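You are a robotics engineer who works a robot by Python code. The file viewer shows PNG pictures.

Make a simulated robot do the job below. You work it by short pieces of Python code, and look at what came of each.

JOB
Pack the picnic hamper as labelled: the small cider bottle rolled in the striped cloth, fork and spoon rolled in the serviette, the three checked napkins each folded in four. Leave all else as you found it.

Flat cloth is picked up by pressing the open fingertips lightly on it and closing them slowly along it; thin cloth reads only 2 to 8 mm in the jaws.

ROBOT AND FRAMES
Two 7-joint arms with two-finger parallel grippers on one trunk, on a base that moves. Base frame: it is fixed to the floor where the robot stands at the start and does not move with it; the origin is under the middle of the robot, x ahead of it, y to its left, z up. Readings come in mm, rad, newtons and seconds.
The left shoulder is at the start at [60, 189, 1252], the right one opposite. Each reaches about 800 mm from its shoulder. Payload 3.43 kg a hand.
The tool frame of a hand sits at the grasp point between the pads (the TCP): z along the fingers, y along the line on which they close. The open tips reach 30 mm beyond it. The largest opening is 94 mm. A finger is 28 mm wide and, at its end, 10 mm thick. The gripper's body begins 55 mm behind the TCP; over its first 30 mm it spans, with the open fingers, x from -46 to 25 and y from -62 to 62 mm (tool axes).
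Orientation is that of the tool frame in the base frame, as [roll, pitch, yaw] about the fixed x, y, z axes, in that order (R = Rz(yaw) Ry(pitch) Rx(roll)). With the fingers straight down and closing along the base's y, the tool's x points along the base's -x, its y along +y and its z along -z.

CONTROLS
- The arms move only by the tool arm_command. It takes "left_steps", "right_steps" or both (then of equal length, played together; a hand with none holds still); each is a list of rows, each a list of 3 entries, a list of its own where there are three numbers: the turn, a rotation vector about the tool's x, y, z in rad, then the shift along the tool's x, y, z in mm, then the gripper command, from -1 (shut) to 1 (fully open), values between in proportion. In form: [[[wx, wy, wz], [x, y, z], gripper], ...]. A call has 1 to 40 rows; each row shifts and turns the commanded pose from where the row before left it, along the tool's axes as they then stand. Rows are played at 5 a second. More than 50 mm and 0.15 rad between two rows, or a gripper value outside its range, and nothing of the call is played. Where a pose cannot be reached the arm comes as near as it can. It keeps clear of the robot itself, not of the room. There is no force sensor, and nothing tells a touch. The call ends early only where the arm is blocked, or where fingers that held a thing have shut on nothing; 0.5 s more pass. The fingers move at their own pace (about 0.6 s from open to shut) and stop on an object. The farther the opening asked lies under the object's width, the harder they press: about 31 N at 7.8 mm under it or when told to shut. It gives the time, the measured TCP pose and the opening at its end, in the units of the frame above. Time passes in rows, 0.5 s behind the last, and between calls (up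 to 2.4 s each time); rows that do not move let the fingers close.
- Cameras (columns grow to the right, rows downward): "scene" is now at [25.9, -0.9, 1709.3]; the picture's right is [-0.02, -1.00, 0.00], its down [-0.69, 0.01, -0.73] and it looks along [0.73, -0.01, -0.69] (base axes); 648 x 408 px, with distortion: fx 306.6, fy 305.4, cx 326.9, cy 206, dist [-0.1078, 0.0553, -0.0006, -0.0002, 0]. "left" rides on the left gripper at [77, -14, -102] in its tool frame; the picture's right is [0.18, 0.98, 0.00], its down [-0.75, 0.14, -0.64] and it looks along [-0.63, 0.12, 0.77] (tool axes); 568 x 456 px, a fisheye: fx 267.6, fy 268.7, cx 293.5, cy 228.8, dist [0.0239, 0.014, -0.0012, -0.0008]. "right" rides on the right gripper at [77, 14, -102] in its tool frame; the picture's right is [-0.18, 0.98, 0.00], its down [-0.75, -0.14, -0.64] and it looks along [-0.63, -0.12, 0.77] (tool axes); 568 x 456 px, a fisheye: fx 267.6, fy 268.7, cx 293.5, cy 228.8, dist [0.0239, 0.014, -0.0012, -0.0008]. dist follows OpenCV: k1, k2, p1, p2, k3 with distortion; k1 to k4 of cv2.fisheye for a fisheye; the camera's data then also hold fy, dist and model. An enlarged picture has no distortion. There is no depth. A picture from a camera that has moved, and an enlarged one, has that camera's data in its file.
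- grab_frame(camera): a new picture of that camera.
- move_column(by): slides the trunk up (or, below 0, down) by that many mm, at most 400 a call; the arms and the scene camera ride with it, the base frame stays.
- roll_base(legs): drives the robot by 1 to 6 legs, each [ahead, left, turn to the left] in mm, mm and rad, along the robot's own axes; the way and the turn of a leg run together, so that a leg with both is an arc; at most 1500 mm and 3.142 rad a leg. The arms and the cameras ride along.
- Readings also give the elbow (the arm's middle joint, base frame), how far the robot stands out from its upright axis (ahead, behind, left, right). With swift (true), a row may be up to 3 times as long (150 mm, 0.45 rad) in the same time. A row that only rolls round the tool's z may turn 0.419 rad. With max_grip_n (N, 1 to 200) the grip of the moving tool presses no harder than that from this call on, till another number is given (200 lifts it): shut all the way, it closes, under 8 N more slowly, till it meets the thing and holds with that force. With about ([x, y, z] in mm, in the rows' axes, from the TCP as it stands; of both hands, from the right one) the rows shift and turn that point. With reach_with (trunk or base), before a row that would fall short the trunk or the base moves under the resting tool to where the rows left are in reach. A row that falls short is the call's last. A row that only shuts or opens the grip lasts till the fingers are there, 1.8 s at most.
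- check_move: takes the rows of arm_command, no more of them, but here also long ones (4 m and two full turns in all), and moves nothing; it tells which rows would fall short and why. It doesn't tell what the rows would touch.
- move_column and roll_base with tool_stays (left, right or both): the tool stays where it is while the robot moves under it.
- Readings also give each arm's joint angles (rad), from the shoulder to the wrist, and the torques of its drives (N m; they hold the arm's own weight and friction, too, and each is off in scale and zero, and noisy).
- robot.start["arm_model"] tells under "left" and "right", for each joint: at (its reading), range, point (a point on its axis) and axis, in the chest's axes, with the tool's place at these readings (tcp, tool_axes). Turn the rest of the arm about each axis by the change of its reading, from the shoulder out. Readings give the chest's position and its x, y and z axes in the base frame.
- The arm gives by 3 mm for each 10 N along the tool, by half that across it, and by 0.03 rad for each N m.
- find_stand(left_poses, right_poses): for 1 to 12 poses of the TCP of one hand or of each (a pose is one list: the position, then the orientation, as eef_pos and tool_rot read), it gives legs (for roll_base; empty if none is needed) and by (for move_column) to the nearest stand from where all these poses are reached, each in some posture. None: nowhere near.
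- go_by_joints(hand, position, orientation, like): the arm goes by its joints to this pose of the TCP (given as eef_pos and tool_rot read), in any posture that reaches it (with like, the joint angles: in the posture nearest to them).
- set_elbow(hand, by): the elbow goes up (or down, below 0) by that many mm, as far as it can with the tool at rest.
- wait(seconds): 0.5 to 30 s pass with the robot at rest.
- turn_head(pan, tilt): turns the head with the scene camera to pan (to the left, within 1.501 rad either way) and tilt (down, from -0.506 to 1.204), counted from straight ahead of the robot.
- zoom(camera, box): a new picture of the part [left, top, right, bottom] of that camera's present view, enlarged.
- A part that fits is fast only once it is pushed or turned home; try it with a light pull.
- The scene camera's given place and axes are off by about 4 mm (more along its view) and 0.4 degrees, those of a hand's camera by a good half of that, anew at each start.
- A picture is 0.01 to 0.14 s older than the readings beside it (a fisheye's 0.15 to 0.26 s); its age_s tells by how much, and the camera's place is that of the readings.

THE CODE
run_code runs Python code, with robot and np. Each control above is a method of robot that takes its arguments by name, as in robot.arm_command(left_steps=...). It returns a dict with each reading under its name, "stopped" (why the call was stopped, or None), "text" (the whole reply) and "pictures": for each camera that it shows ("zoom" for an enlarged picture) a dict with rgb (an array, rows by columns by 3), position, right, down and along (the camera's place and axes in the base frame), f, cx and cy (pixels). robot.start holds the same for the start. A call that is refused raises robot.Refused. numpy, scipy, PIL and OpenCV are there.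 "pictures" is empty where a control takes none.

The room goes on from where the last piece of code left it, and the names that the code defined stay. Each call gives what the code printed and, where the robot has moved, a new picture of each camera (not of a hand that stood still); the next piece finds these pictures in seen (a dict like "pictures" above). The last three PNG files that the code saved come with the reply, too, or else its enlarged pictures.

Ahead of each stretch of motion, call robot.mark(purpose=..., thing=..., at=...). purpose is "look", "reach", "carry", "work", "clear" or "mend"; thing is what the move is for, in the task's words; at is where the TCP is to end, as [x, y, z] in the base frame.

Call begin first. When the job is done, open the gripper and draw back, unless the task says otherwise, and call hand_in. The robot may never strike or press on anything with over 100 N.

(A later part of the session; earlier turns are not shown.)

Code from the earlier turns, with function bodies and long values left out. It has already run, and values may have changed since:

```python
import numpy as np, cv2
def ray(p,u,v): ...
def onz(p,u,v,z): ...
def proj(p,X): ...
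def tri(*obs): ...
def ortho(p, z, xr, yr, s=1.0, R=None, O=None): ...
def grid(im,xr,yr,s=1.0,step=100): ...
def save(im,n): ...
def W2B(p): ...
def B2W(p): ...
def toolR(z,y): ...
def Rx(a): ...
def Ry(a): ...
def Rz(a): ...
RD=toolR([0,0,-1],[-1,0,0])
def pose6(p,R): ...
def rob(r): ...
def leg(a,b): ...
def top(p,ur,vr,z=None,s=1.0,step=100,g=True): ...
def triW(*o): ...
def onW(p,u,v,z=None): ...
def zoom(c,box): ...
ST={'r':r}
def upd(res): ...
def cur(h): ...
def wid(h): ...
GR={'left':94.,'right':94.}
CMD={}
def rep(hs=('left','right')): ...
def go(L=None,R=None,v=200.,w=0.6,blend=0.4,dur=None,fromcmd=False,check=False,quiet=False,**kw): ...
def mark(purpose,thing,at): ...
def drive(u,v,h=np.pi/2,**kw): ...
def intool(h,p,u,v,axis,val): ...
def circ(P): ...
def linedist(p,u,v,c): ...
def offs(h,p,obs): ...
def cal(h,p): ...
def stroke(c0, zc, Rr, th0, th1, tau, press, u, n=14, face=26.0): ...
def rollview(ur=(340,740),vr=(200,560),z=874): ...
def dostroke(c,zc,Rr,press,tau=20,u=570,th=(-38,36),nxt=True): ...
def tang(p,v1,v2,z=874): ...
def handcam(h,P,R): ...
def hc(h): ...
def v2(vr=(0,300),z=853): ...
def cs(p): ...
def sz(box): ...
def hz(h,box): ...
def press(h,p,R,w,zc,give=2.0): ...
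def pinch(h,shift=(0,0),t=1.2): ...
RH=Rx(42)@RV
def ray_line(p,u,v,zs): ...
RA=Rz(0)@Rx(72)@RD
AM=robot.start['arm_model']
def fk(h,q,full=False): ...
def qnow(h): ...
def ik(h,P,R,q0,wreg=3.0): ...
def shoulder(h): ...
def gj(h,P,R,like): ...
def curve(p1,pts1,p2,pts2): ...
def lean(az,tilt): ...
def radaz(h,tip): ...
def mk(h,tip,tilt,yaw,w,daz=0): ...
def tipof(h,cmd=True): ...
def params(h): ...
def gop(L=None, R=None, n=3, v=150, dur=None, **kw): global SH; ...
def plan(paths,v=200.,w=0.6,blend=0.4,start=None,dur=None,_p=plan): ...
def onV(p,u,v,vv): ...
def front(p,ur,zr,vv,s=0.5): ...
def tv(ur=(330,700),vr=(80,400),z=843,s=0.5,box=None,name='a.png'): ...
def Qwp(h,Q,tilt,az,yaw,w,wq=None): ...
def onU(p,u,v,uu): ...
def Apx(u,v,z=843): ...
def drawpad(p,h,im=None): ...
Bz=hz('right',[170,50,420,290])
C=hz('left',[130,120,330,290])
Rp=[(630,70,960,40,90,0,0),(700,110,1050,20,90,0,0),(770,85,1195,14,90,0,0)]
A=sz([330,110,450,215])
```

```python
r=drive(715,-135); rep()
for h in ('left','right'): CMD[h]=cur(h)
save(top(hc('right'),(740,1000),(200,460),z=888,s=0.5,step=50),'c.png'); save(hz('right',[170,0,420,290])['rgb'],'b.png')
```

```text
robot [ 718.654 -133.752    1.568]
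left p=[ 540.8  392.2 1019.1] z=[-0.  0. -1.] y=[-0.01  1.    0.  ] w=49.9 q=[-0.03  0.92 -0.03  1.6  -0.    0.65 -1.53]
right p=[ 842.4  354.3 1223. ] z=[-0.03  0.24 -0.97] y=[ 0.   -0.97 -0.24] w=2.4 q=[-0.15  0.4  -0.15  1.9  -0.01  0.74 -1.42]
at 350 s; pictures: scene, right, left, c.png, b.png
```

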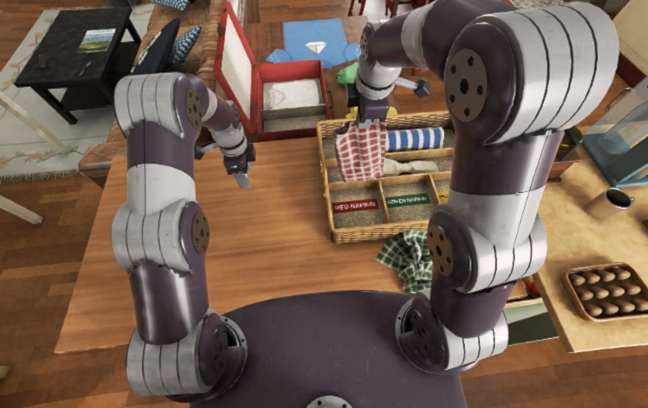

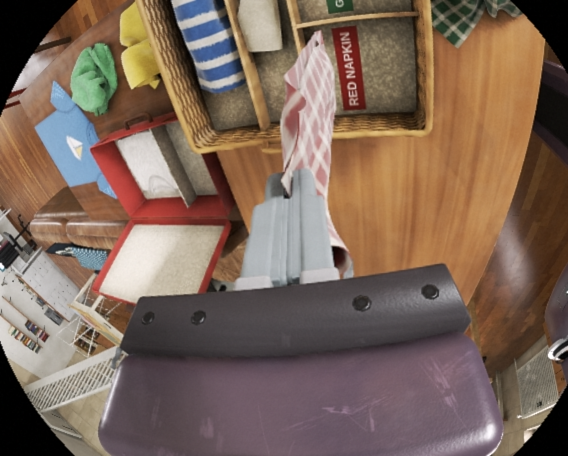

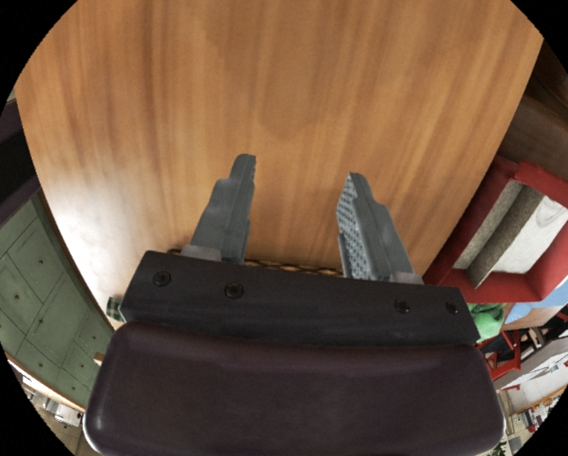

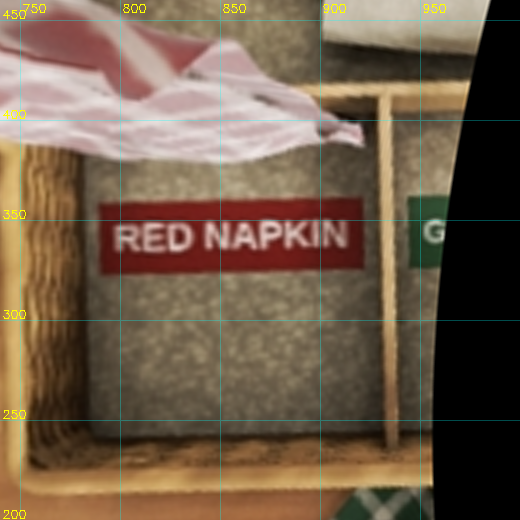

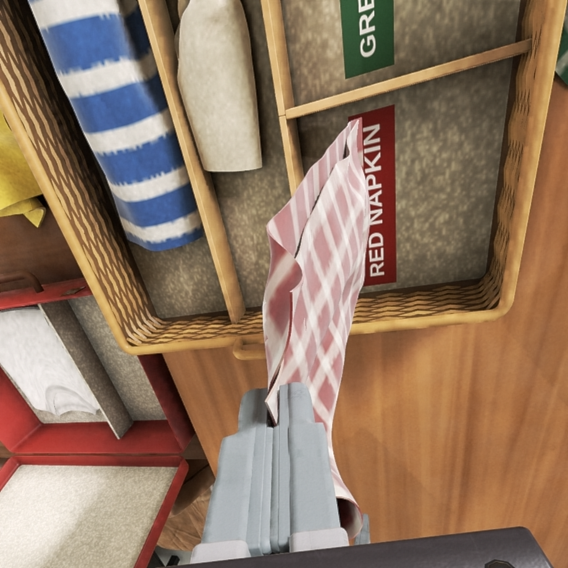

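```python
mark('work','red napkin',[843,262,985])
Rp=[(843,375,1105,8,90,0,0),(843,372,1080,6,90,0,0),(843,325,1028,3,90,0,0),(843,275,975,0,90,0,0),(843,256,955,0,90,0,0)]
gop(R=Rp,check=True,n=1)
r=gop(R=Rp,n=1,v=[110,60,80,80,60])
A=sz([320,160,400,245]); save(A['rgb'],'a.png'); save(hz('right',[100,0,420,290])['rgb'],'b.png');save(top(hc('right'),(740,1000),(200,460),z=851,s=0.5,step=50),'c.png')
```

```text
12 rows; every row is in reach
right p=[843.4 254.5 985.4] z=[-0. -0. -1.] y=[ 0.01 -1.    0.  ] w=2.4 q=[-0.19  0.69  0.19  2.06  0.    0.2  -1.39] err=[ 0.4 -1.5  0.4] rerr=[-0.1  0.1  0.3]
at 355 s; pictures: scene, right, a.png, b.png, c.png
```

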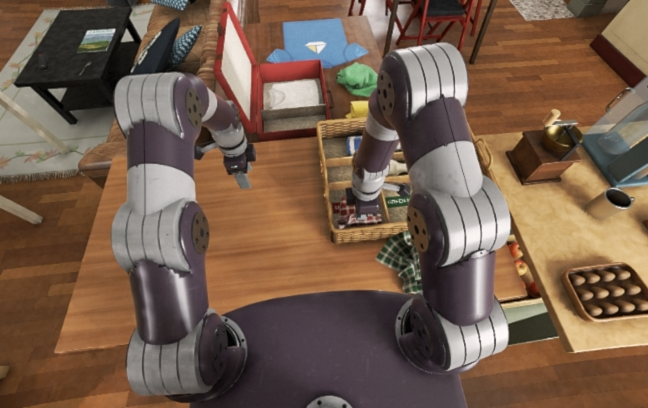

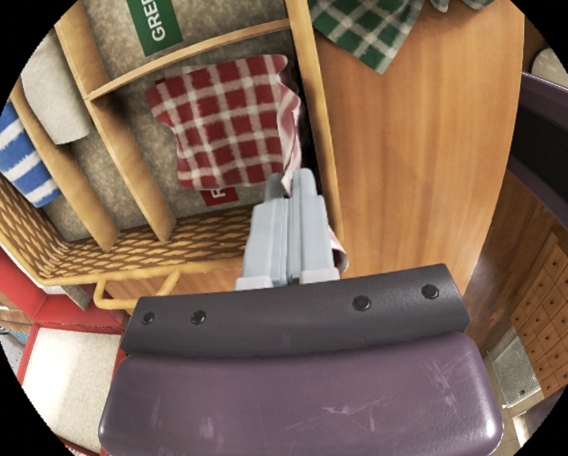

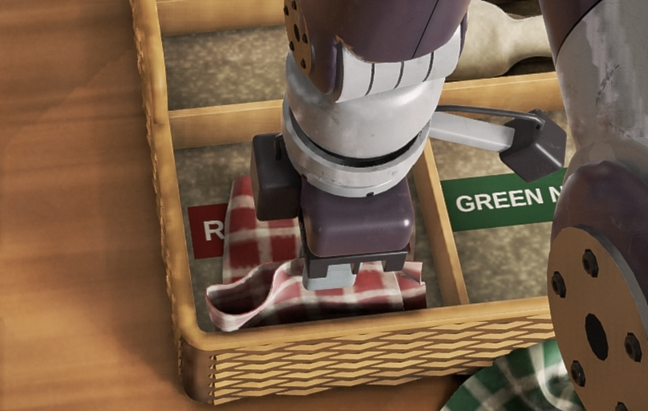

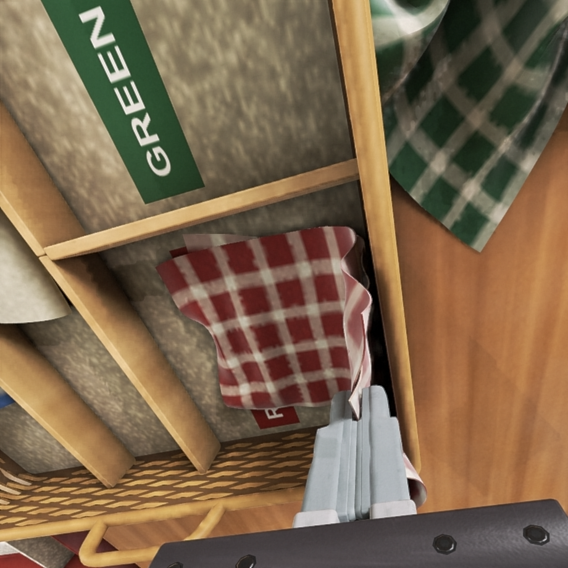

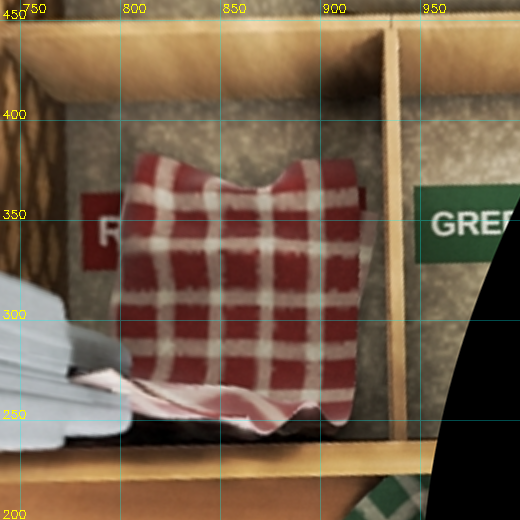

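```python
mark('work','red napkin',[861,366,893])
Rp=[(850,295,947,0,90,0,0),(858,335,917,0,90,0,0),(861,358,882,0,90,0,0),(861,366,864,0,90,0,0)]
r=gop(R=Rp,n=1,v=[70,80,60,40])
A=sz([320,160,400,245]); save(A['rgb'],'a.png'); save(hz('right',[150,0,480,290])['rgb'],'b.png');save(top(hc('right'),(740,1000),(200,460),z=856,s=0.5,step=50),'c.png')
```

```text
right p=[861.  365.  894.4] z=[-0.  0. -1.] y=[ 0. -1. -0.] w=2.4 q=[-0.1   1.13  0.11  1.52  0.    0.38 -1.48] err=[-0.  -1.   0.4] rerr=[0.1 0.1 0.2]
at 358 s; pictures: scene, right, a.png, b.png, c.png
```

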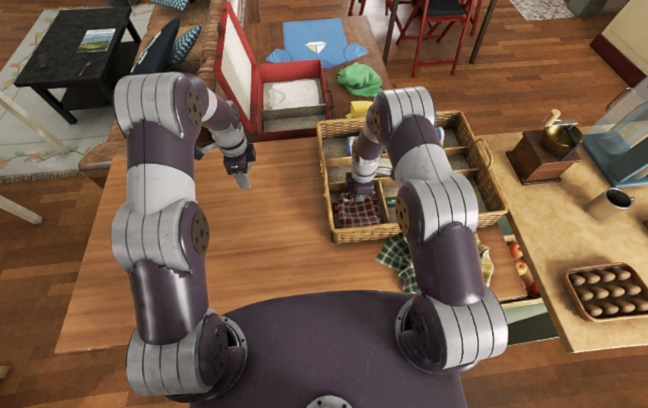

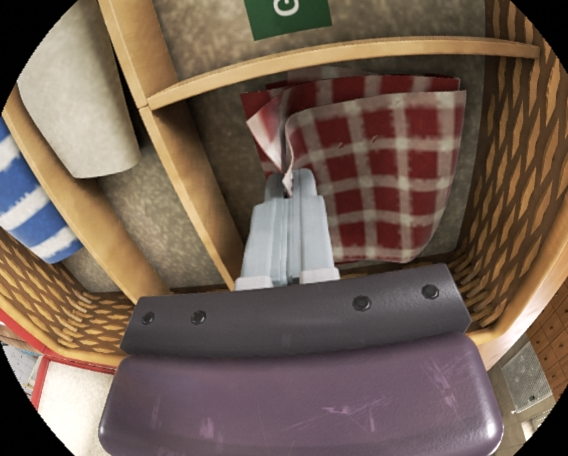

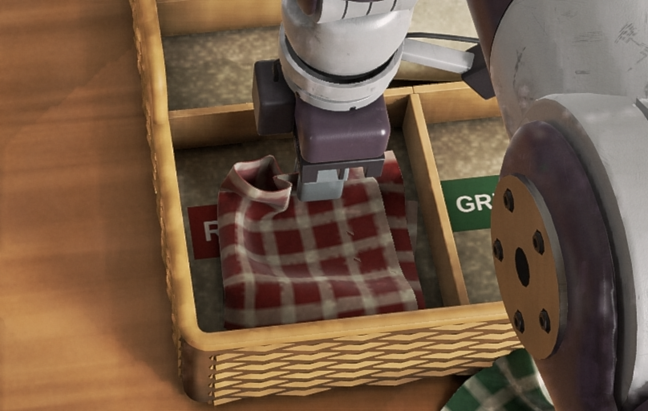

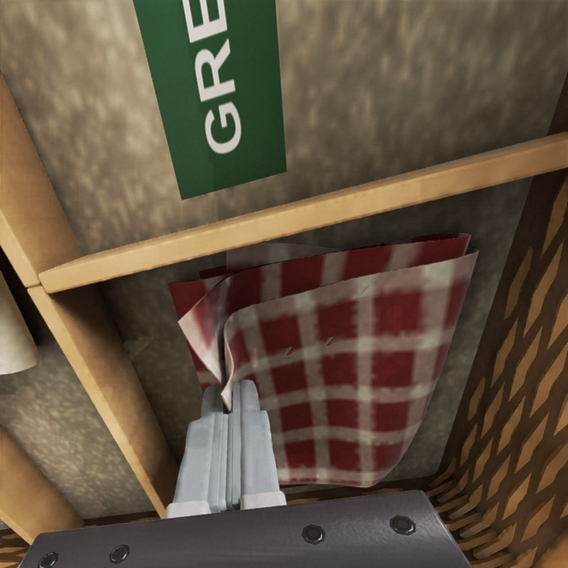

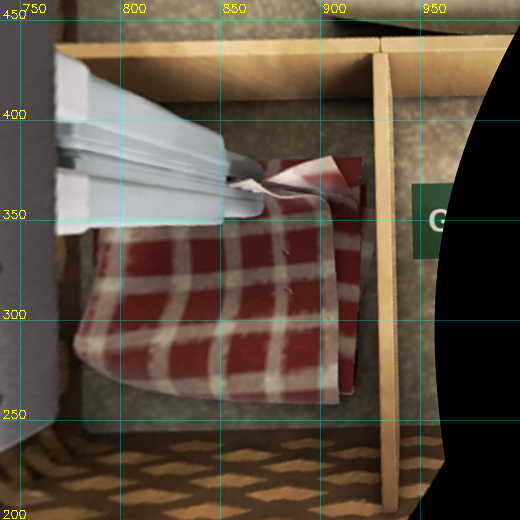

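```python
mark('clear','red napkin',[900,300,1020])
Rp=[(861,366,858,0,90,0,0),(861,367,858,0,90,9,0),(861,371,858,0,90,16,0),(861,386,858,0,90,16,0),(861,385,910,0,90,22,0),(905,280,1010,0,60,40,0)]
r=gop(R=Rp,n=1,v=[30,30,30,35,80,160],dur=[0,0.2,0.4,0,0,0],blend=0.2)
A=sz([320,160,400,245]); save(A['rgb'],'a.png'); save(top(hc('right'),(740,1000),(200,460),z=856,s=0.5,step=50),'c.png')
```

```text
right p=[ 904.1  278.6 1040.3] z=[-0. -0. -1.] y=[-0.5  -0.87  0.  ] w=38.5 q=[-0.    0.56  0.16  2.02  0.01  0.39 -1.06] err=[-0.9 -1.4  0.3] rerr=[-0.1  0.2  0.3]
at 363 s; pictures: scene, right, a.png, c.png
```

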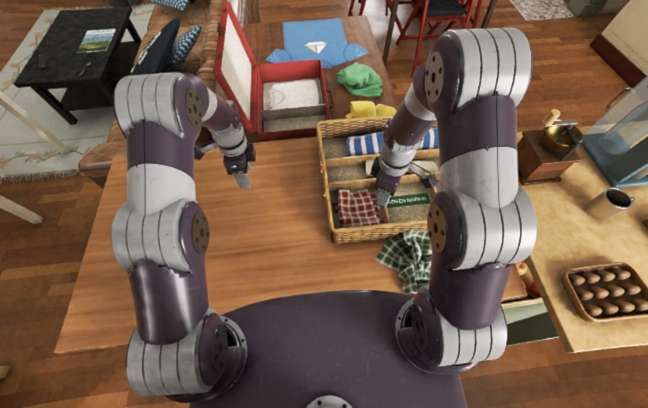

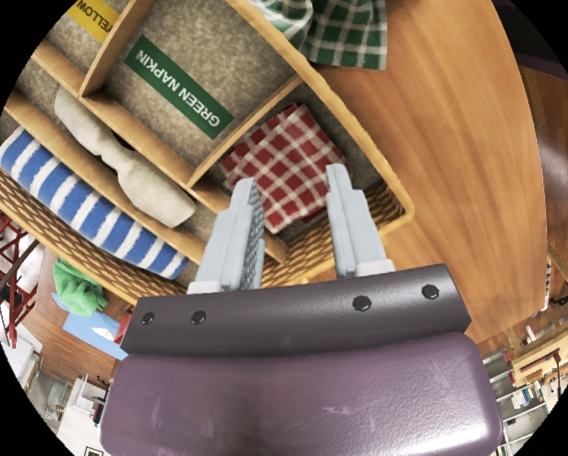

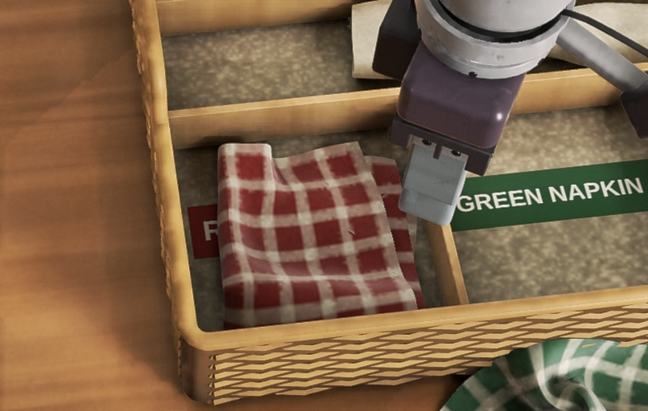

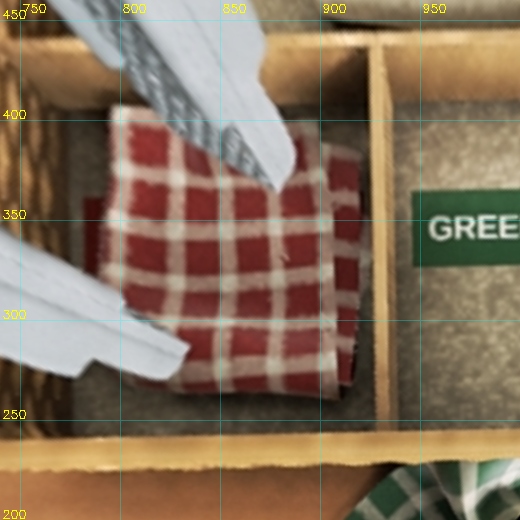

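```python
mark('reach','green napkin',[909,168,900])
r=drive(850,-232); rep()
for h in ('left','right'): CMD[h]=cur(h)
save(top(hc('right'),(840,1320),(-10,290),z=846,s=0.6,step=50),'c.png')
p=robot.grab_frame(camera='scene')['pictures']['scene']; uv=proj(p,[W2B([860,270,845]),W2B([1120,20,845])]); print(uv)
A=sz([uv[0,0]-10,uv[0,1]-10,uv[1,0]+10,uv[1,1]+10]); save(A['rgb'],'a.png')
```

```text
robot [ 848.458 -238.409    1.574]
left p=[ 673.6  291.7 1020.6] z=[-0.  0. -1.] y=[-0.01  1.    0.  ] w=49.9 q=[-0.03  0.92 -0.03  1.6  -0.    0.64 -1.53]
right p=[1037.2  179.9 1040.7] z=[-0.  0. -1.] y=[-0.49 -0.87  0.  ] w=38.5 q=[-0.    0.56  0.16  2.02  0.01  0.39 -1.06]
[[312.692 202.882]
 [410.248 270.105]]
at 365 s; pictures: scene, right, left, c.png, a.png
```

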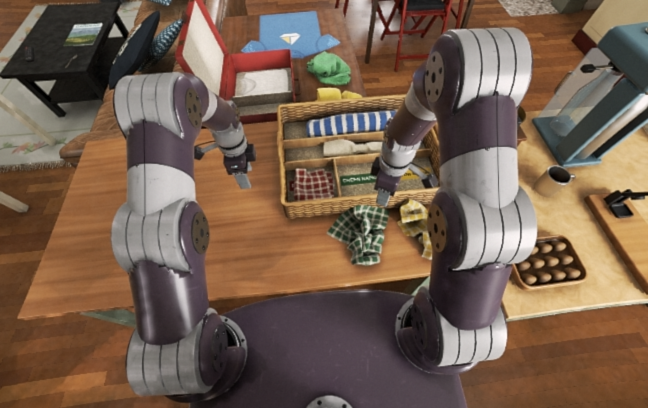

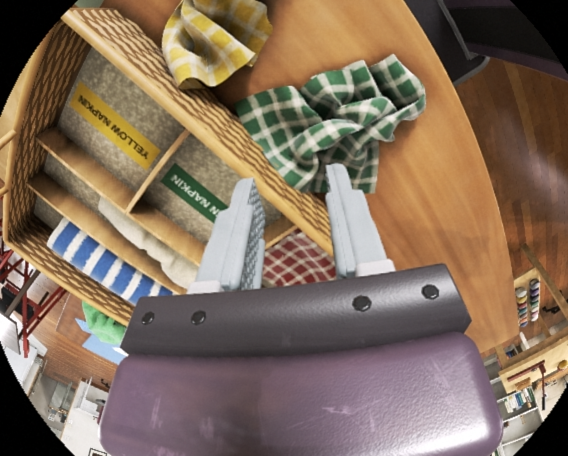

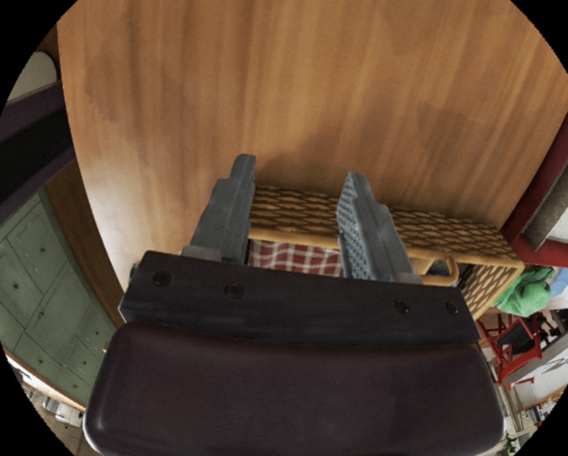

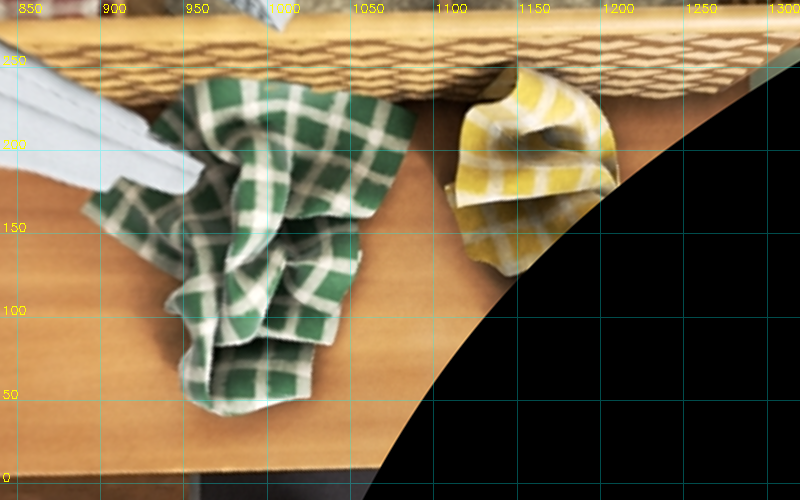

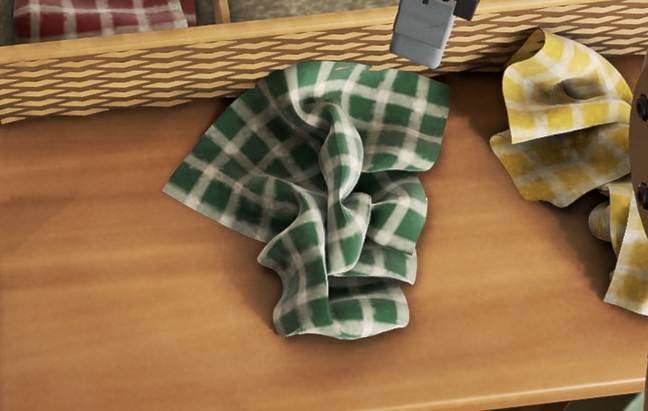

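```python
RC=Rz(183)@RD
wp=[([960,170,985],Rz(135)@RD,35),([911,166,935],Rz(178)@RD,35),([911,166,895],RC,35)]
go(R=wp,check=True,fromcmd=True)
r=go(R=wp,v=[200,120,70],w=0.7,fromcmd=True)
save(top(hc('right'),(850,1000),(100,230),z=843,s=0.25,step=20),'c.png')
```

```text
21 rows; every row is in reach
right p=[910.3 167.5 894.9] z=[ 0.01  0.   -1.  ] y=[1.   0.05 0.01] w=35.4 q=[-0.36  0.94  0.31  1.76 -0.04  0.14 -2.79] err=[-0.7  1.5 -0.1] rerr=[ 0.  -0.3 -0.2]
at 370 s; pictures: scene, right, c.png
```

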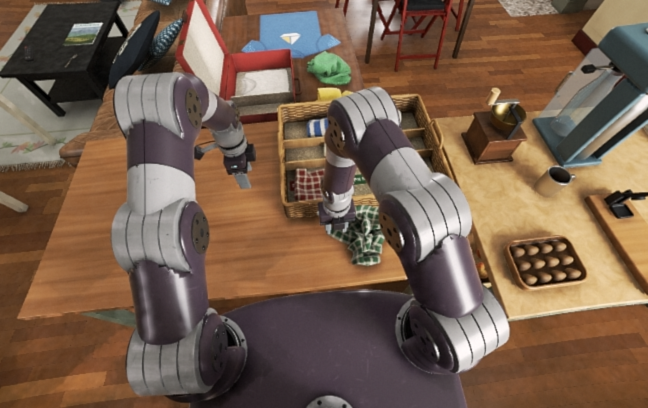

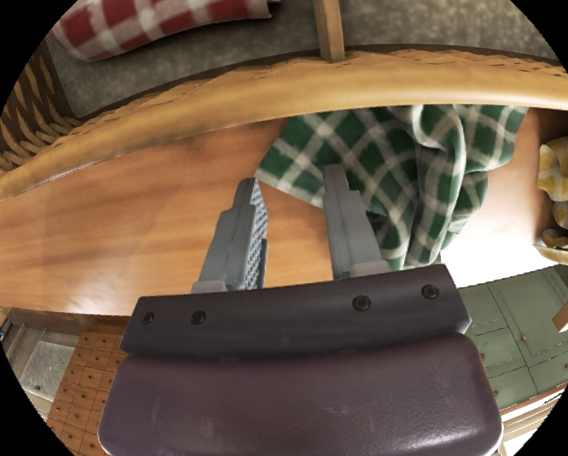

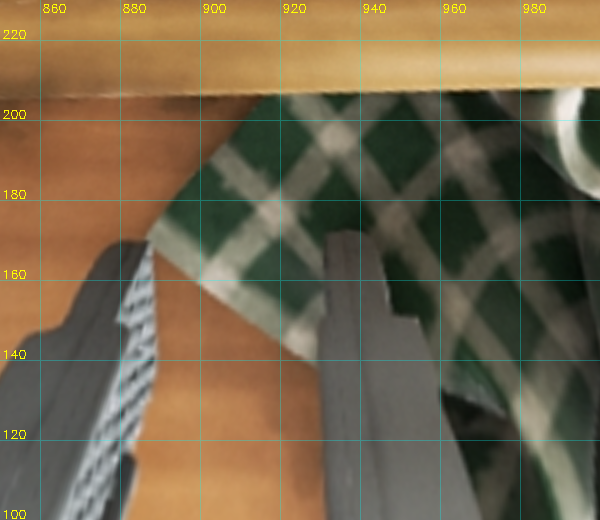

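```python
CMD['right']=cur('right'); GR['right']=35
e=press('right',(909,173),RC,35,870)
if 0.9<e<4.5:
    mark('work','green napkin',[909,173,869]); pinch('right')
```

```text
right p=[908.9 172.5 870.1] z=[-0. -0. -1.] y=[ 1.    0.05 -0.  ] w=35.6 q=[-0.36  1.02  0.31  1.69  0.01  0.12 -2.85] err=[-0.1 -0.5  2.1] rerr=[-0.   0.1 -0.1]
right p=[908.7 173.1 870.1] z=[-0.01 -0.01 -1.  ] y=[ 1.    0.06 -0.01] w=2.0 q=[-0.35  1.02  0.3   1.68  0.05  0.13 -2.9 ] err=[-0.3  0.1  2.1] rerr=[-0.3  0.3  0.2]
at 374 s; pictures: scene, right
```

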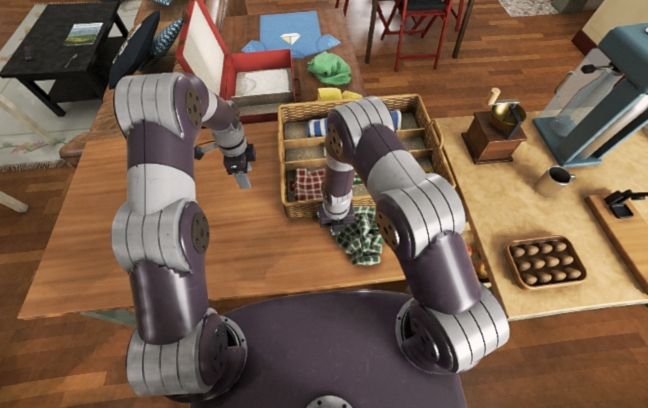

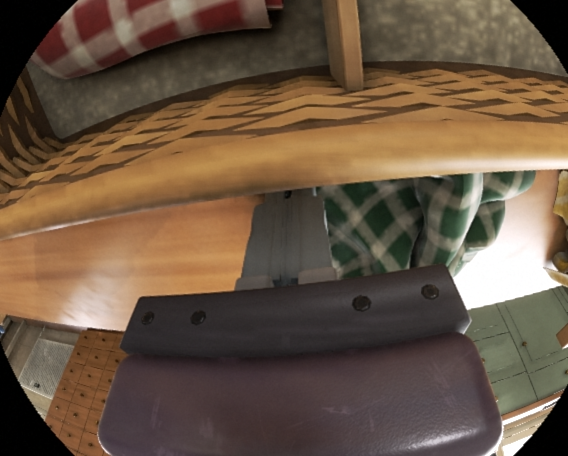

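```python
def rel(x,y):
    u,v,h=rob(ST['r']); return (u+y*np.cos(h)+x*np.sin(h), v+y*np.sin(h)-x*np.cos(h))
def torel(P):
    u,v,h=rob(ST['r']); d=np.array(P[:2])-[u,v]; return np.array([d@[np.sin(h),-np.cos(h)],d@[np.cos(h),np.sin(h)],P[2]])
def hy(): return np.degrees(rob(ST['r'])[2])-90
mark('work','green napkin',[880,130,1228])
CMD['left']=cur('left')
Rp=[(907,165,930,0,178,0,0),(900,140,1070,18,135,0,-10),(885,150,1206,42,90,0,-24)]
Lp=[(670,280,995,10,-75,50,0),(665,230,1010,40,-40,54,0),(660,200,1030,70,-5,56,0)]
gop(R=Rp,L=Lp,check=True,n=2)
r=gop(R=Rp,L=Lp,n=2,v=[110,180,180],w=0.68)
```

```text
20 rows; left hand would fall short: row 10, 11, 12, 13, 14, 15, 16, 17, 18, 19 (row 10: joint 2 at its end (1 is at the shoulder); short by 4.0 mm and 0.052 rad; another posture of the arm reaches the last pose; with reach_with the robot looks for a place from which the rows are in reach)
left p=[ 667.4  225.9 1032. ] z=[ 0.02  0.54 -0.84] y=[-0.67  0.64  0.39] w=53.0 q=[-0.01 -0.33  1.61  1.29  1.7   0.02 -2.53] err=[ 7.4 54.1 -8.3] rerr=[-34.9  33.6 -28.4]
right p=[ 903.   133.7 1088.6] z=[-0.08  0.27 -0.96] y=[ 0.74 -0.63 -0.24] w=2.0 q=[-0.44  0.16  0.41  2.18 -0.41  0.11 -1.58] err=[  17.5    3.8 -139.7] rerr=[-22.1 -20.4  44.1]
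at 379 s; pictures: scene, right, left
```

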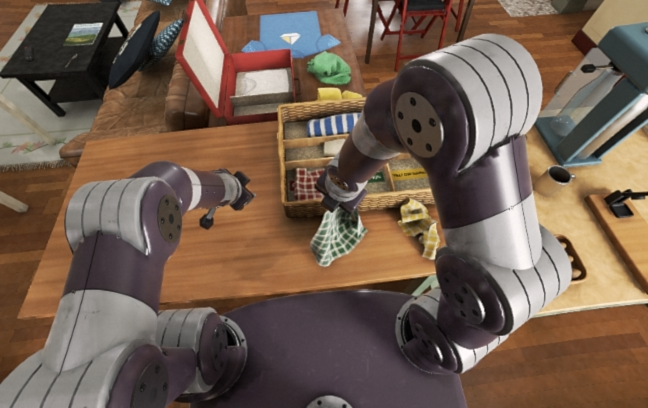

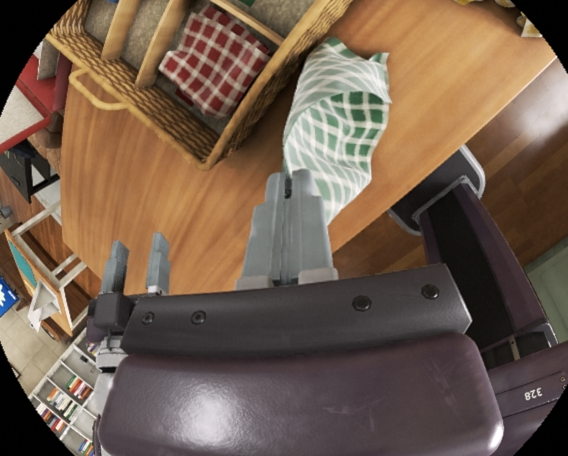

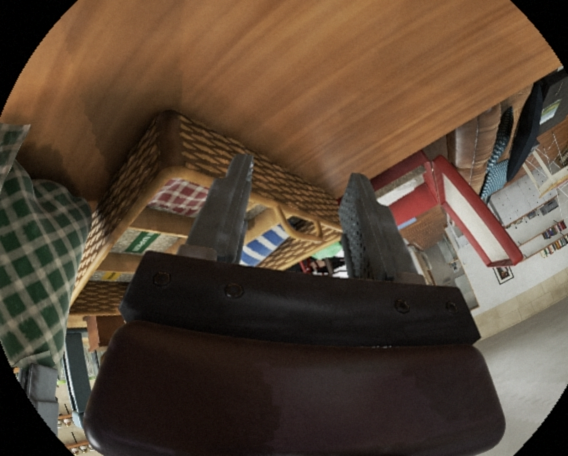

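```python
for h in ('left','right'): CMD[h]=cur(h)
print(GR)
rep()
import inspect
```

```text
{'left': np.float64(56.0), 'right': np.float64(0.0)}
left p=[ 667.4  225.9 1032. ] z=[ 0.02  0.54 -0.84] y=[-0.67  0.64  0.39] w=53.0 q=[-0.01 -0.33  1.61  1.29  1.7   0.02 -2.53] err=[0. 0. 0.] rerr=[0. 0. 0.]
right p=[ 903.   133.7 1088.6] z=[-0.08  0.27 -0.96] y=[ 0.74 -0.63 -0.24] w=2.0 q=[-0.44  0.16  0.41  2.18 -0.41  0.11 -1.58] err=[0. 0. 0.] rerr=[0. 0. 0.]
at 379 s; pictures: none, as the robot has not moved
```

```python
p=robot.grab_frame(camera='scene')['pictures']['scene']
save(cv2.resize(p['rgb'],None,fx=2,fy=2,interpolation=cv2.INTER_CUBIC),'a.png')
Z=sz([250,100,520,300]); save(Z['rgb'],'b.png')
a=hc('left');b=hc('right'); save(np.hstack([a['rgb'],b['rgb']]),'c.png')
```

```text
at 380 s; pictures: a.png, b.png, c.png
```

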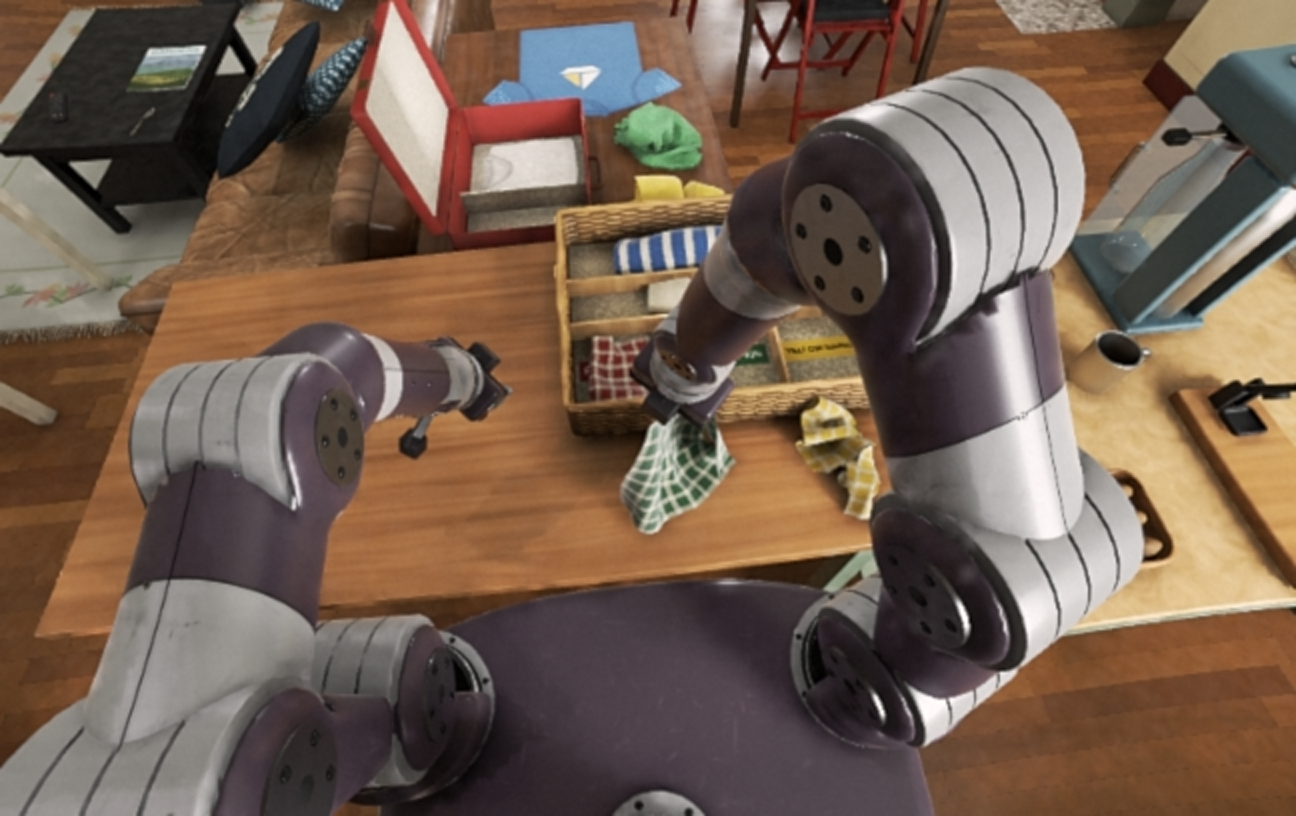

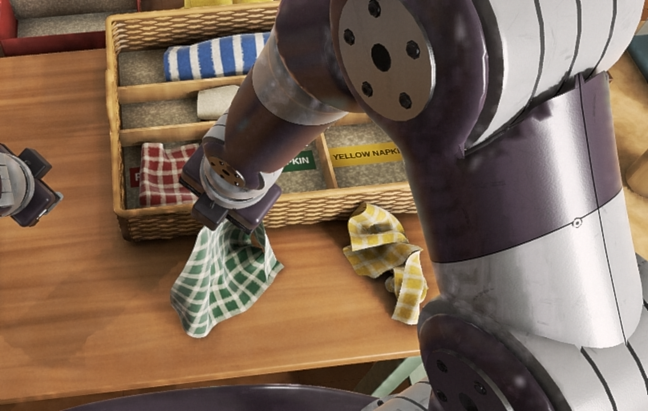

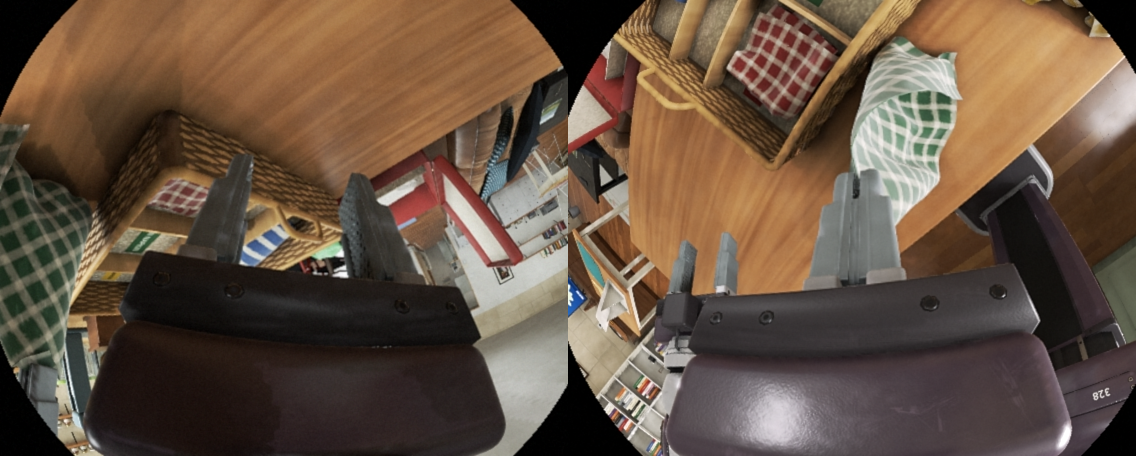

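```python
SH={h:shoulder(h) for h in ('left','right')}
print(params('right').round(1), SH)
gop(R=[(885,150,1206,42,90,0,-24)],v=150,check=True)
print(AM['left']['range'])
```

```text
[ 900.6  142.  1059.9   16.6  138.5    0.    -7. ] {'left': array([ 660.181, -173.675, 1251.379]), 'right': array([1037.771, -173.241, 1251.393])}
10 rows; every row is in reach
[[-2.25147, 2.25147], [-0.31416, 2.70526], [-0.45379, 1.65806], [0.03491, 2.56563], [-2.86234, 2.86234], [-2.00713, 0.95993], [-3.00197, 3.00197]]
at 380 s; pictures: scene
```

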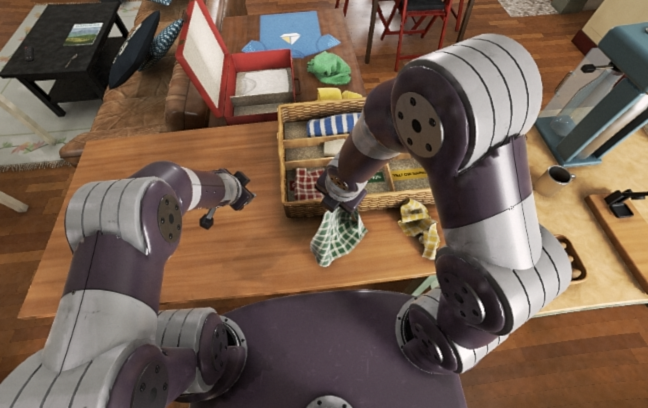

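```python
mark('carry','green napkin',[885,130,1228])
gop(R=[(885,150,1206,42,90,0,-24)],v=150)
rep()
```

```text
right p=[ 885.8  129.4 1227.8] z=[-0.01  0.67 -0.74] y=[-0.01 -0.74 -0.67] w=2.0 q=[-0.74 -0.33  0.51  2.21 -1.26  0.48  0.25] err=[ 0.4 -0.5 -0.5] rerr=[-0.  -0.  -0.4]
left p=[ 667.4  225.3 1032.1] z=[ 0.02  0.54 -0.84] y=[-0.67  0.64  0.39] w=53.0 q=[-0.01 -0.33  1.62  1.27  1.7   0.02 -2.53] err=[-0.  -0.6  0.1] rerr=[0. 0. 0.]
right p=[ 885.8  129.4 1227.8] z=[-0.01  0.67 -0.74] y=[-0.01 -0.74 -0.67] w=2.0 q=[-0.74 -0.33  0.51  2.21 -1.26  0.48  0.25] err=[ 0.4 -0.5 -0.5] rerr=[-0.  -0.  -0.4]
at 383 s; pictures: scene, right
```

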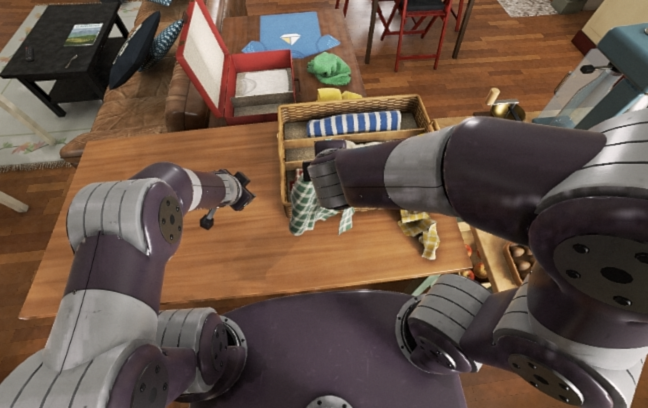

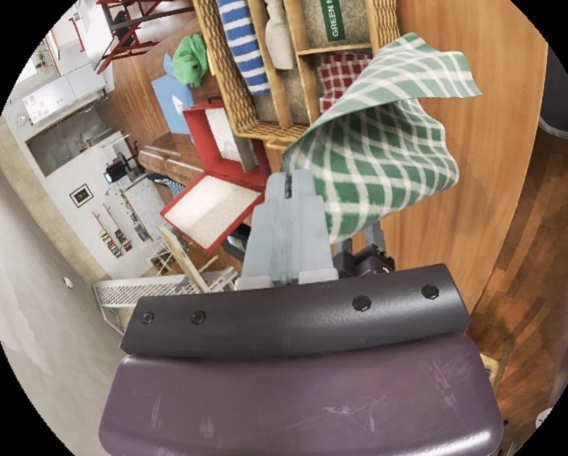

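```python
def xf(S):
    # map poses planned with the robot at stand S into the present stand
    u,v,h=rob(ST['r']); d=h-S[2]; Rr=Rz(np.degrees(d))
    return lambda P,R:(Rr@(np.array(P,float)-[S[0],S[1],0])+[u,v,0],Rr@R)
def T(tip,tilt,az,yaw):
    R=lean(az,tilt)@Rz(yaw)@RD; return np.array(tip,float)-30*R[:,2],R
def seq(u0):
    Rr=[T((u0,8,1115),36,85,5),T((u0-65,8,1014),30,85,0),T((u0-132,8,950),25,85,0),T((u0-175,8,930),20,85,-10),T((u0-120,8,935),12,60,-35),T((u0-55,8,850),5,60,-50)]
    Ll=[T((u0,212,1115),6,30,-180),T((u0-65,212,1014),6,30,-180),T((u0-132,212,950),6,30,-180),T((u0-175,212,930),6,30,-180),T((u0-100,212,935),6,30,-180),T((u0-30,212,850),6,30,-180)]
    return Ll,Rr
for S,u0 in (((200,-215,np.radians(30)),560),((200,-215,np.radians(30)),620),((200,-260,np.radians(45)),560),((240,-260,np.radians(45)),560)):
    f=xf(S); Ll,Rr=seq(u0); print(S,u0)
    for h,L_,q in (('left',Ll,np.array([-0.5,0.5,0.6,1.7,0.3,0.5,-1.5])),('right',Rr,np.array([-0.5,0.2,0.5,2.0,-0.5,0.1,0]))):
        for P,R in L_:
            P2,R2=f(P,R); q,e=ik(h,P2,R2,q); q,e=ik(h,P2,R2,q); print(' ',h,torel(P2).round(0),q.round(2),round(e,1),'elbow',torel(fk(h,q,True)[2][3]).round(0))
```

```text
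(200, -215, np.float64(0.5235987755982988)) 560
  left [-190.  522. 1145.] [ 0.01  0.43  0.35  1.46  0.    0.8  -2.1 ] 0.0 elbow [-189.  266. 1487.]
  left [-222.  466. 1044.] [ 0.09  0.41  0.55  1.64  0.02  0.43 -2.2 ] 0.0 elbow [-207.  277. 1462.]
  left [-256.  408.  980.] [ 0.21  0.41  0.74  1.72  0.12  0.18 -2.42] 0.0 elbow [-234.  281. 1434.]
  left [-277.  371.  960.] [ 0.31  0.29  0.97  1.67  0.27  0.12 -2.67] 0.0 elbow [-250.  263. 1421.]
  left [-240.  436.  965.] [ 0.15  0.43  0.84  1.52  0.06  0.25 -2.3 ] 0.0 elbow [-222.  290. 1411.]
  left [-205.  496.  880.] [ 0.04  0.85  0.73  1.18  0.02  0.28 -2.15] 0.0 elbow [-199.  342. 1322.]
  right [   1.  413. 1139.] [-0.31  0.28  0.17  2.24 -1.38 -0.37  0.64] 0.0 elbow [ 145.  202. 1534.]
  right [ -33.  358. 1040.] [-0.53  0.28  0.62  2.06 -0.62 -0.37  0.13] 0.0 elbow [  93.  228. 1477.]
  right [-69. 302. 977.] [-0.79  0.41  0.74  1.96 -0.19 -0.41 -0.07] 0.0 elbow [  32.  221. 1432.]
  right [-92. 266. 958.] [-0.95  0.48  0.72  1.91 -0.02 -0.32  0.09] 0.0 elbow [   0.  200. 1420.]
  right [-70. 314. 964.] [-0.84  0.73  0.27  2.05  0.59 -0.12 -0.19] 0.0 elbow [  -2.  235. 1430.]
  right [-39. 373. 880.] [-0.64  1.26 -0.19  1.99  0.82 -0.01 -0.35] 1.8 elbow [   6.  310. 1350.]
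(200, -215, np.float64(0.5235987755982988)) 620
  left [-160.  574. 1145.] [-0.06  0.63  0.25  1.22 -0.01  0.93 -2.03] 0.0 elbow [-174.  302. 1456.]
  left [-192.  518. 1044.] [ 0.01  0.56  0.46  1.45  0.    0.55 -2.11] 0.0 elbow [-190.  303. 1440.]
  left [-226.  460.  980.] [ 0.1   0.54  0.62  1.59  0.04  0.28 -2.23] 0.0 elbow [-212.  305. 1421.]
  left [-247.  423.  960.] [ 0.18  0.5   0.72  1.66  0.11  0.16 -2.38] 0.0 elbow [-229.  298. 1416.]
  left [-210.  487.  965.] [ 0.06  0.64  0.6   1.46  0.02  0.33 -2.16] 0.0 elbow [-202.  321. 1399.]
  left [-175.  548.  880.] [-0.03  1.07  0.46  1.1  -0.01  0.41 -2.06] 0.0 elbow [-180.  364. 1302.]
  right [  31.  465. 1139.] [-0.18  0.39  0.14  2.08 -1.7  -0.43  0.86] 0.0 elbow [ 159.  231. 1520.]
  right [  -3.  410. 1040.] [-0.36  0.29  0.68  1.88 -1.09 -0.32  0.45] 0.0 elbow [ 120.  248. 1466.]
  right [-39. 354. 977.] [-0.58  0.23  1.05  1.66 -0.67 -0.26  0.22] 0.0 elbow [  81.  229. 1421.]
  right [-62. 318. 958.] [-0.74  0.26  1.08  1.61 -0.47 -0.17  0.34] 0.0 elbow [  53.  214. 1410.]
  right [-40. 366. 964.] [-0.67  0.37  0.93  1.52 -0.26  0.11  0.48] 0.0 elbow [  54.  237. 1411.]
  right [ -9. 425. 880.] [-0.5   0.79  0.81  1.2   0.01  0.26  0.32] 0.0 elbow [  59.  301. 1327.]
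(200, -260, np.float64(0.7853981633974483)) 560
  left [ -80.  585. 1145.] [-0.2   0.9  -0.17  1.35  0.01  0.96 -2.16] 0.9 elbow [-137.  315. 1448.]
  left [-126.  539. 1044.] [-0.12  0.86 -0.01  1.62  0.03  0.57 -2.25] 0.0 elbow [-156.  324. 1437.]
  left [-173.  492.  980.] [-0.02  0.86  0.11  1.78  0.08  0.3  -2.41] 0.0 elbow [-182.  335. 1420.]
  left [-204.  462.  960.] [ 0.06  0.83  0.19  1.85  0.19  0.18 -2.59] 0.0 elbow [-203.  335. 1415.]
  left [-151.  515.  965.] [-0.07  0.94  0.1   1.66  0.06  0.34 -2.34] 0.0 elbow [-167.  347. 1398.]
  left [-101.  564.  880.] [-0.17  1.31  0.03  1.26  0.02  0.44 -2.21] 0.0 elbow [-135.  376. 1297.]
  right [  76.  431. 1139.] [-0.13  0.23  0.21  2.28 -1.21 -0.35  0.54] 0.0 elbow [ 172.  197. 1538.]
  right [  29.  387. 1040.] [-0.37  0.32  0.55  2.15 -0.42 -0.4   0.02] 0.0 elbow [ 120.  244. 1481.]
  right [-20. 341. 977.] [-0.63  0.48  0.62  2.05 -0.07 -0.46 -0.09] 0.0 elbow [  53.  251. 1434.]
  right [-52. 312. 958.] [-0.79  0.55  0.6   1.99  0.09 -0.35  0.09] 0.0 elbow [  17.  235. 1421.]
  right [-18. 353. 964.] [-0.67  0.75  0.22  2.09  0.66 -0.13 -0.17] 0.0 elbow [  29.  267. 1431.]
  right [ 27. 403. 880.] [-0.46  1.17 -0.03  1.94  0.78 -0.02 -0.24] 0.1 elbow [  55.  337. 1351.]
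(240, -260, np.float64(0.7853981633974483)) 560
  left [-108.  557. 1145.] [-0.15  0.58  0.28  1.27  0.01  0.9  -2.21] 0.0 elbow [-152.  292. 1464.]
  left [-154.  511. 1044.] [-0.06  0.55  0.48  1.47  0.04  0.54 -2.32] 0.0 elbow [-172.  300. 1443.]
  left [-202.  464.  980.] [ 0.05  0.54  0.63  1.57  0.11  0.3  -2.51] 0.0 elbow [-200.  306. 1419.]
  left [-232.  433.  960.] [ 0.14  0.51  0.73  1.61  0.2   0.21 -2.69] 0.0 elbow [-222.  301. 1412.]
  left [-179.  486.  965.] [-0.01  0.63  0.62  1.45  0.08  0.34 -2.42] 0.0 elbow [-186.  320. 1399.]
  left [-130.  536.  880.] [-0.12  1.03  0.5   1.12  0.04  0.38 -2.28] 0.0 elbow [-154.  359. 1306.]
  right [  48.  402. 1139.] [-0.26  0.14  0.29  2.32 -0.95 -0.31  0.39] 0.0 elbow [ 160.  178. 1541.]
  right [   0.  358. 1040.] [-0.52  0.32  0.53  2.21 -0.21 -0.44 -0.05] 0.0 elbow [  95.  230. 1484.]
  right [-48. 313. 977.] [-0.79  0.51  0.58  2.09  0.08 -0.48 -0.08] 0.0 elbow [  23.  230. 1435.]
  right [-80. 284. 958.] [-0.94  0.59  0.55  2.01  0.23 -0.35  0.09] 0.0 elbow [  -9.  211. 1421.]
  right [-46. 325. 964.] [-0.8   0.77  0.19  2.11  0.79 -0.15 -0.17] 0.0 elbow [   4.  245. 1432.]
  right [ -1. 374. 880.] [-0.57  1.02  0.24  1.82  0.78 -0.04 -0.13] 0.0 elbow [  30.  315. 1352.]
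at 383 s; pictures: none, as the robot has not moved
```

```python
S=(230,-215,np.radians(30))
x,y,z=torel(cur('right')[0]); end=[S[0]+y*np.cos(S[2])+x*np.sin(S[2]),S[1]+y*np.sin(S[2])-x*np.cos(S[2]),z]
mark('carry','green napkin',end)
res=drive(*S)
for h in ('left','right'): CMD[h]=cur(h)
rep(); print(res['text'][:600])
```

```text
robot [ 224.402 -207.504    0.534]
left p=[ 527.5  182.1 1032. ] z=[ 0.48  0.26 -0.84] y=[0.21 0.9  0.39] w=53.0 q=[-0.01 -0.33  1.62  1.27  1.7   0.02 -2.53] err=[0. 0. 0.] rerr=[0. 0. 0.]
right p=[ 555.8  -54.4 1228.1] z=[ 0.57  0.35 -0.74] y=[-0.64 -0.37 -0.67] w=2.0 q=[-0.74 -0.33  0.51  2.2  -1.26  0.48  0.25] err=[0. 0. 0.] rerr=[0. 0. 0.]
time: 388.1
left_eef_pos: [797.4, -503.4, 1032.0]
left_tool_rot: [2.705, 0.386, 2.213]
left_gripper_width: 53.0
left_joint angles: [-0.01, -0.326, 1.621, 1.274, 1.696, 0.017, -2.531]
left_joint torques: [0.63, -7.97, -9.41, -3.17, 0.06, 0.22, -0.14]
left_elbow: [510.1, -499.1, 1414.2]
right_eef_pos: [702.7, -722.0, 1228.1]
right_tool_rot: [-2.407, 0.014, -1.566]
right_gripper_width: 2.0
right_joint angles: [-0.738, -0.328, 0.51, 2.204, -1.258, 0.485, 0.251]
right_joint torques: [0.85, -3.96, -5.71, -5.78, -0.26, 0.25, 0.16]
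right_elbow: [410.1, -868.9, 1554.0]
trunk travel left (down, up): [-8
at 388 s; pictures: scene, right, left
```

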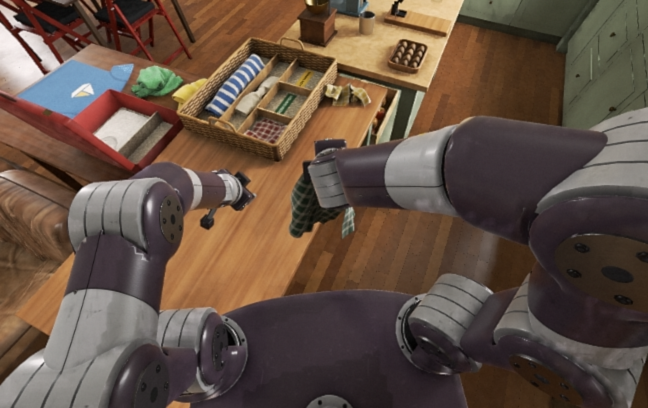

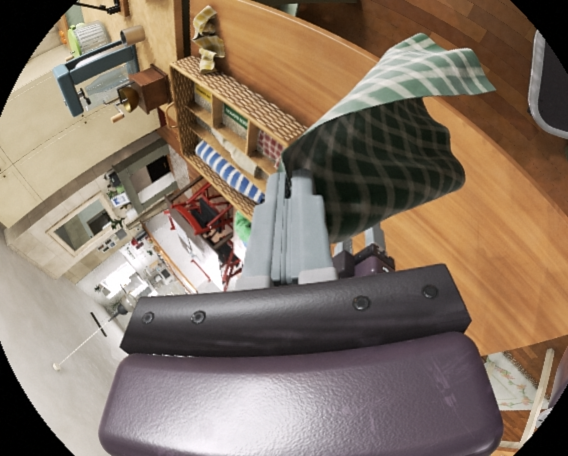

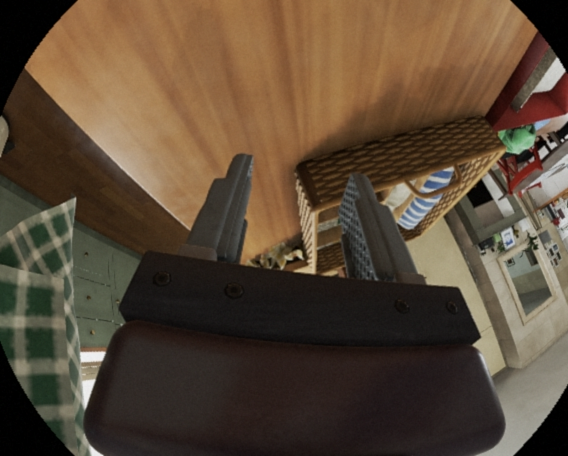

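```python
H=hy(); print(H)
PR=np.r_[rel(-54,572),1228]; RR=Rz(H-8)@RH
go(R=[(np.r_[rel(0,510),1230],Rz(H-3)@RH,0),(PR,RR,0)],v=170,fromcmd=True,check=True)
PL=np.r_[rel(-91,437),1040]; RL=Rz(H)@RA
print(PR,PL, ik('left',PL,RL,np.array([-0.5,0.4,1.06,1.88,0.47,-1.44,0.1])))
```

```text
-59.404053740014035
9 rows; every row is in reach
[ 689.282  130.115 1228.   ] [ 554.244   93.252 1040.   ] (array([-0.493,  0.434,  1.063,  1.85 ,  0.471, -1.437,  0.096]), 0.0027099370374504637)
at 391 s; pictures: scene
```

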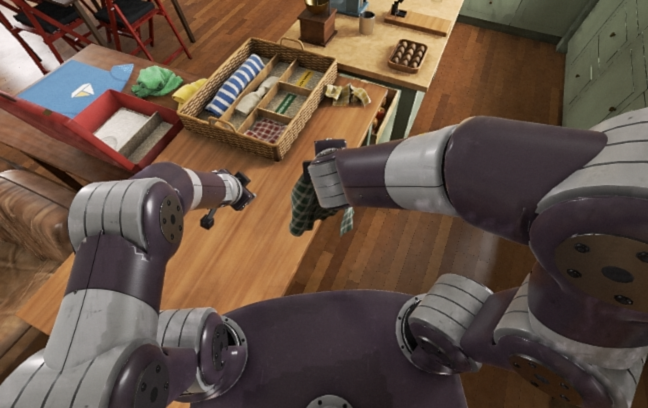

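```python
mark('carry','green napkin',PR)
go(R=[(np.r_[rel(0,510),1230],Rz(H-3)@RH,0),(PR,RR,0)],v=170,fromcmd=True)
a=hc('left');b=hc('right'); s=robot.grab_frame(camera='scene')['pictures']['scene']
save(np.hstack([a['rgb'],b['rgb']]),'a.png')
Z=sz([230,110,380,230]); save(Z['rgb'],'b.png')
```

```text
right p=[ 689.2  130.1 1227.2] z=[ 0.62  0.25 -0.74] y=[-0.69 -0.29 -0.67] w=2.0 q=[-0.61  0.51  0.2   1.41 -0.88  0.64 -0.2 ] err=[-0.  -0.1 -0.8] rerr=[-0.2 -0.  -0.1]
at 395 s; pictures: scene, right, a.png, b.png
```

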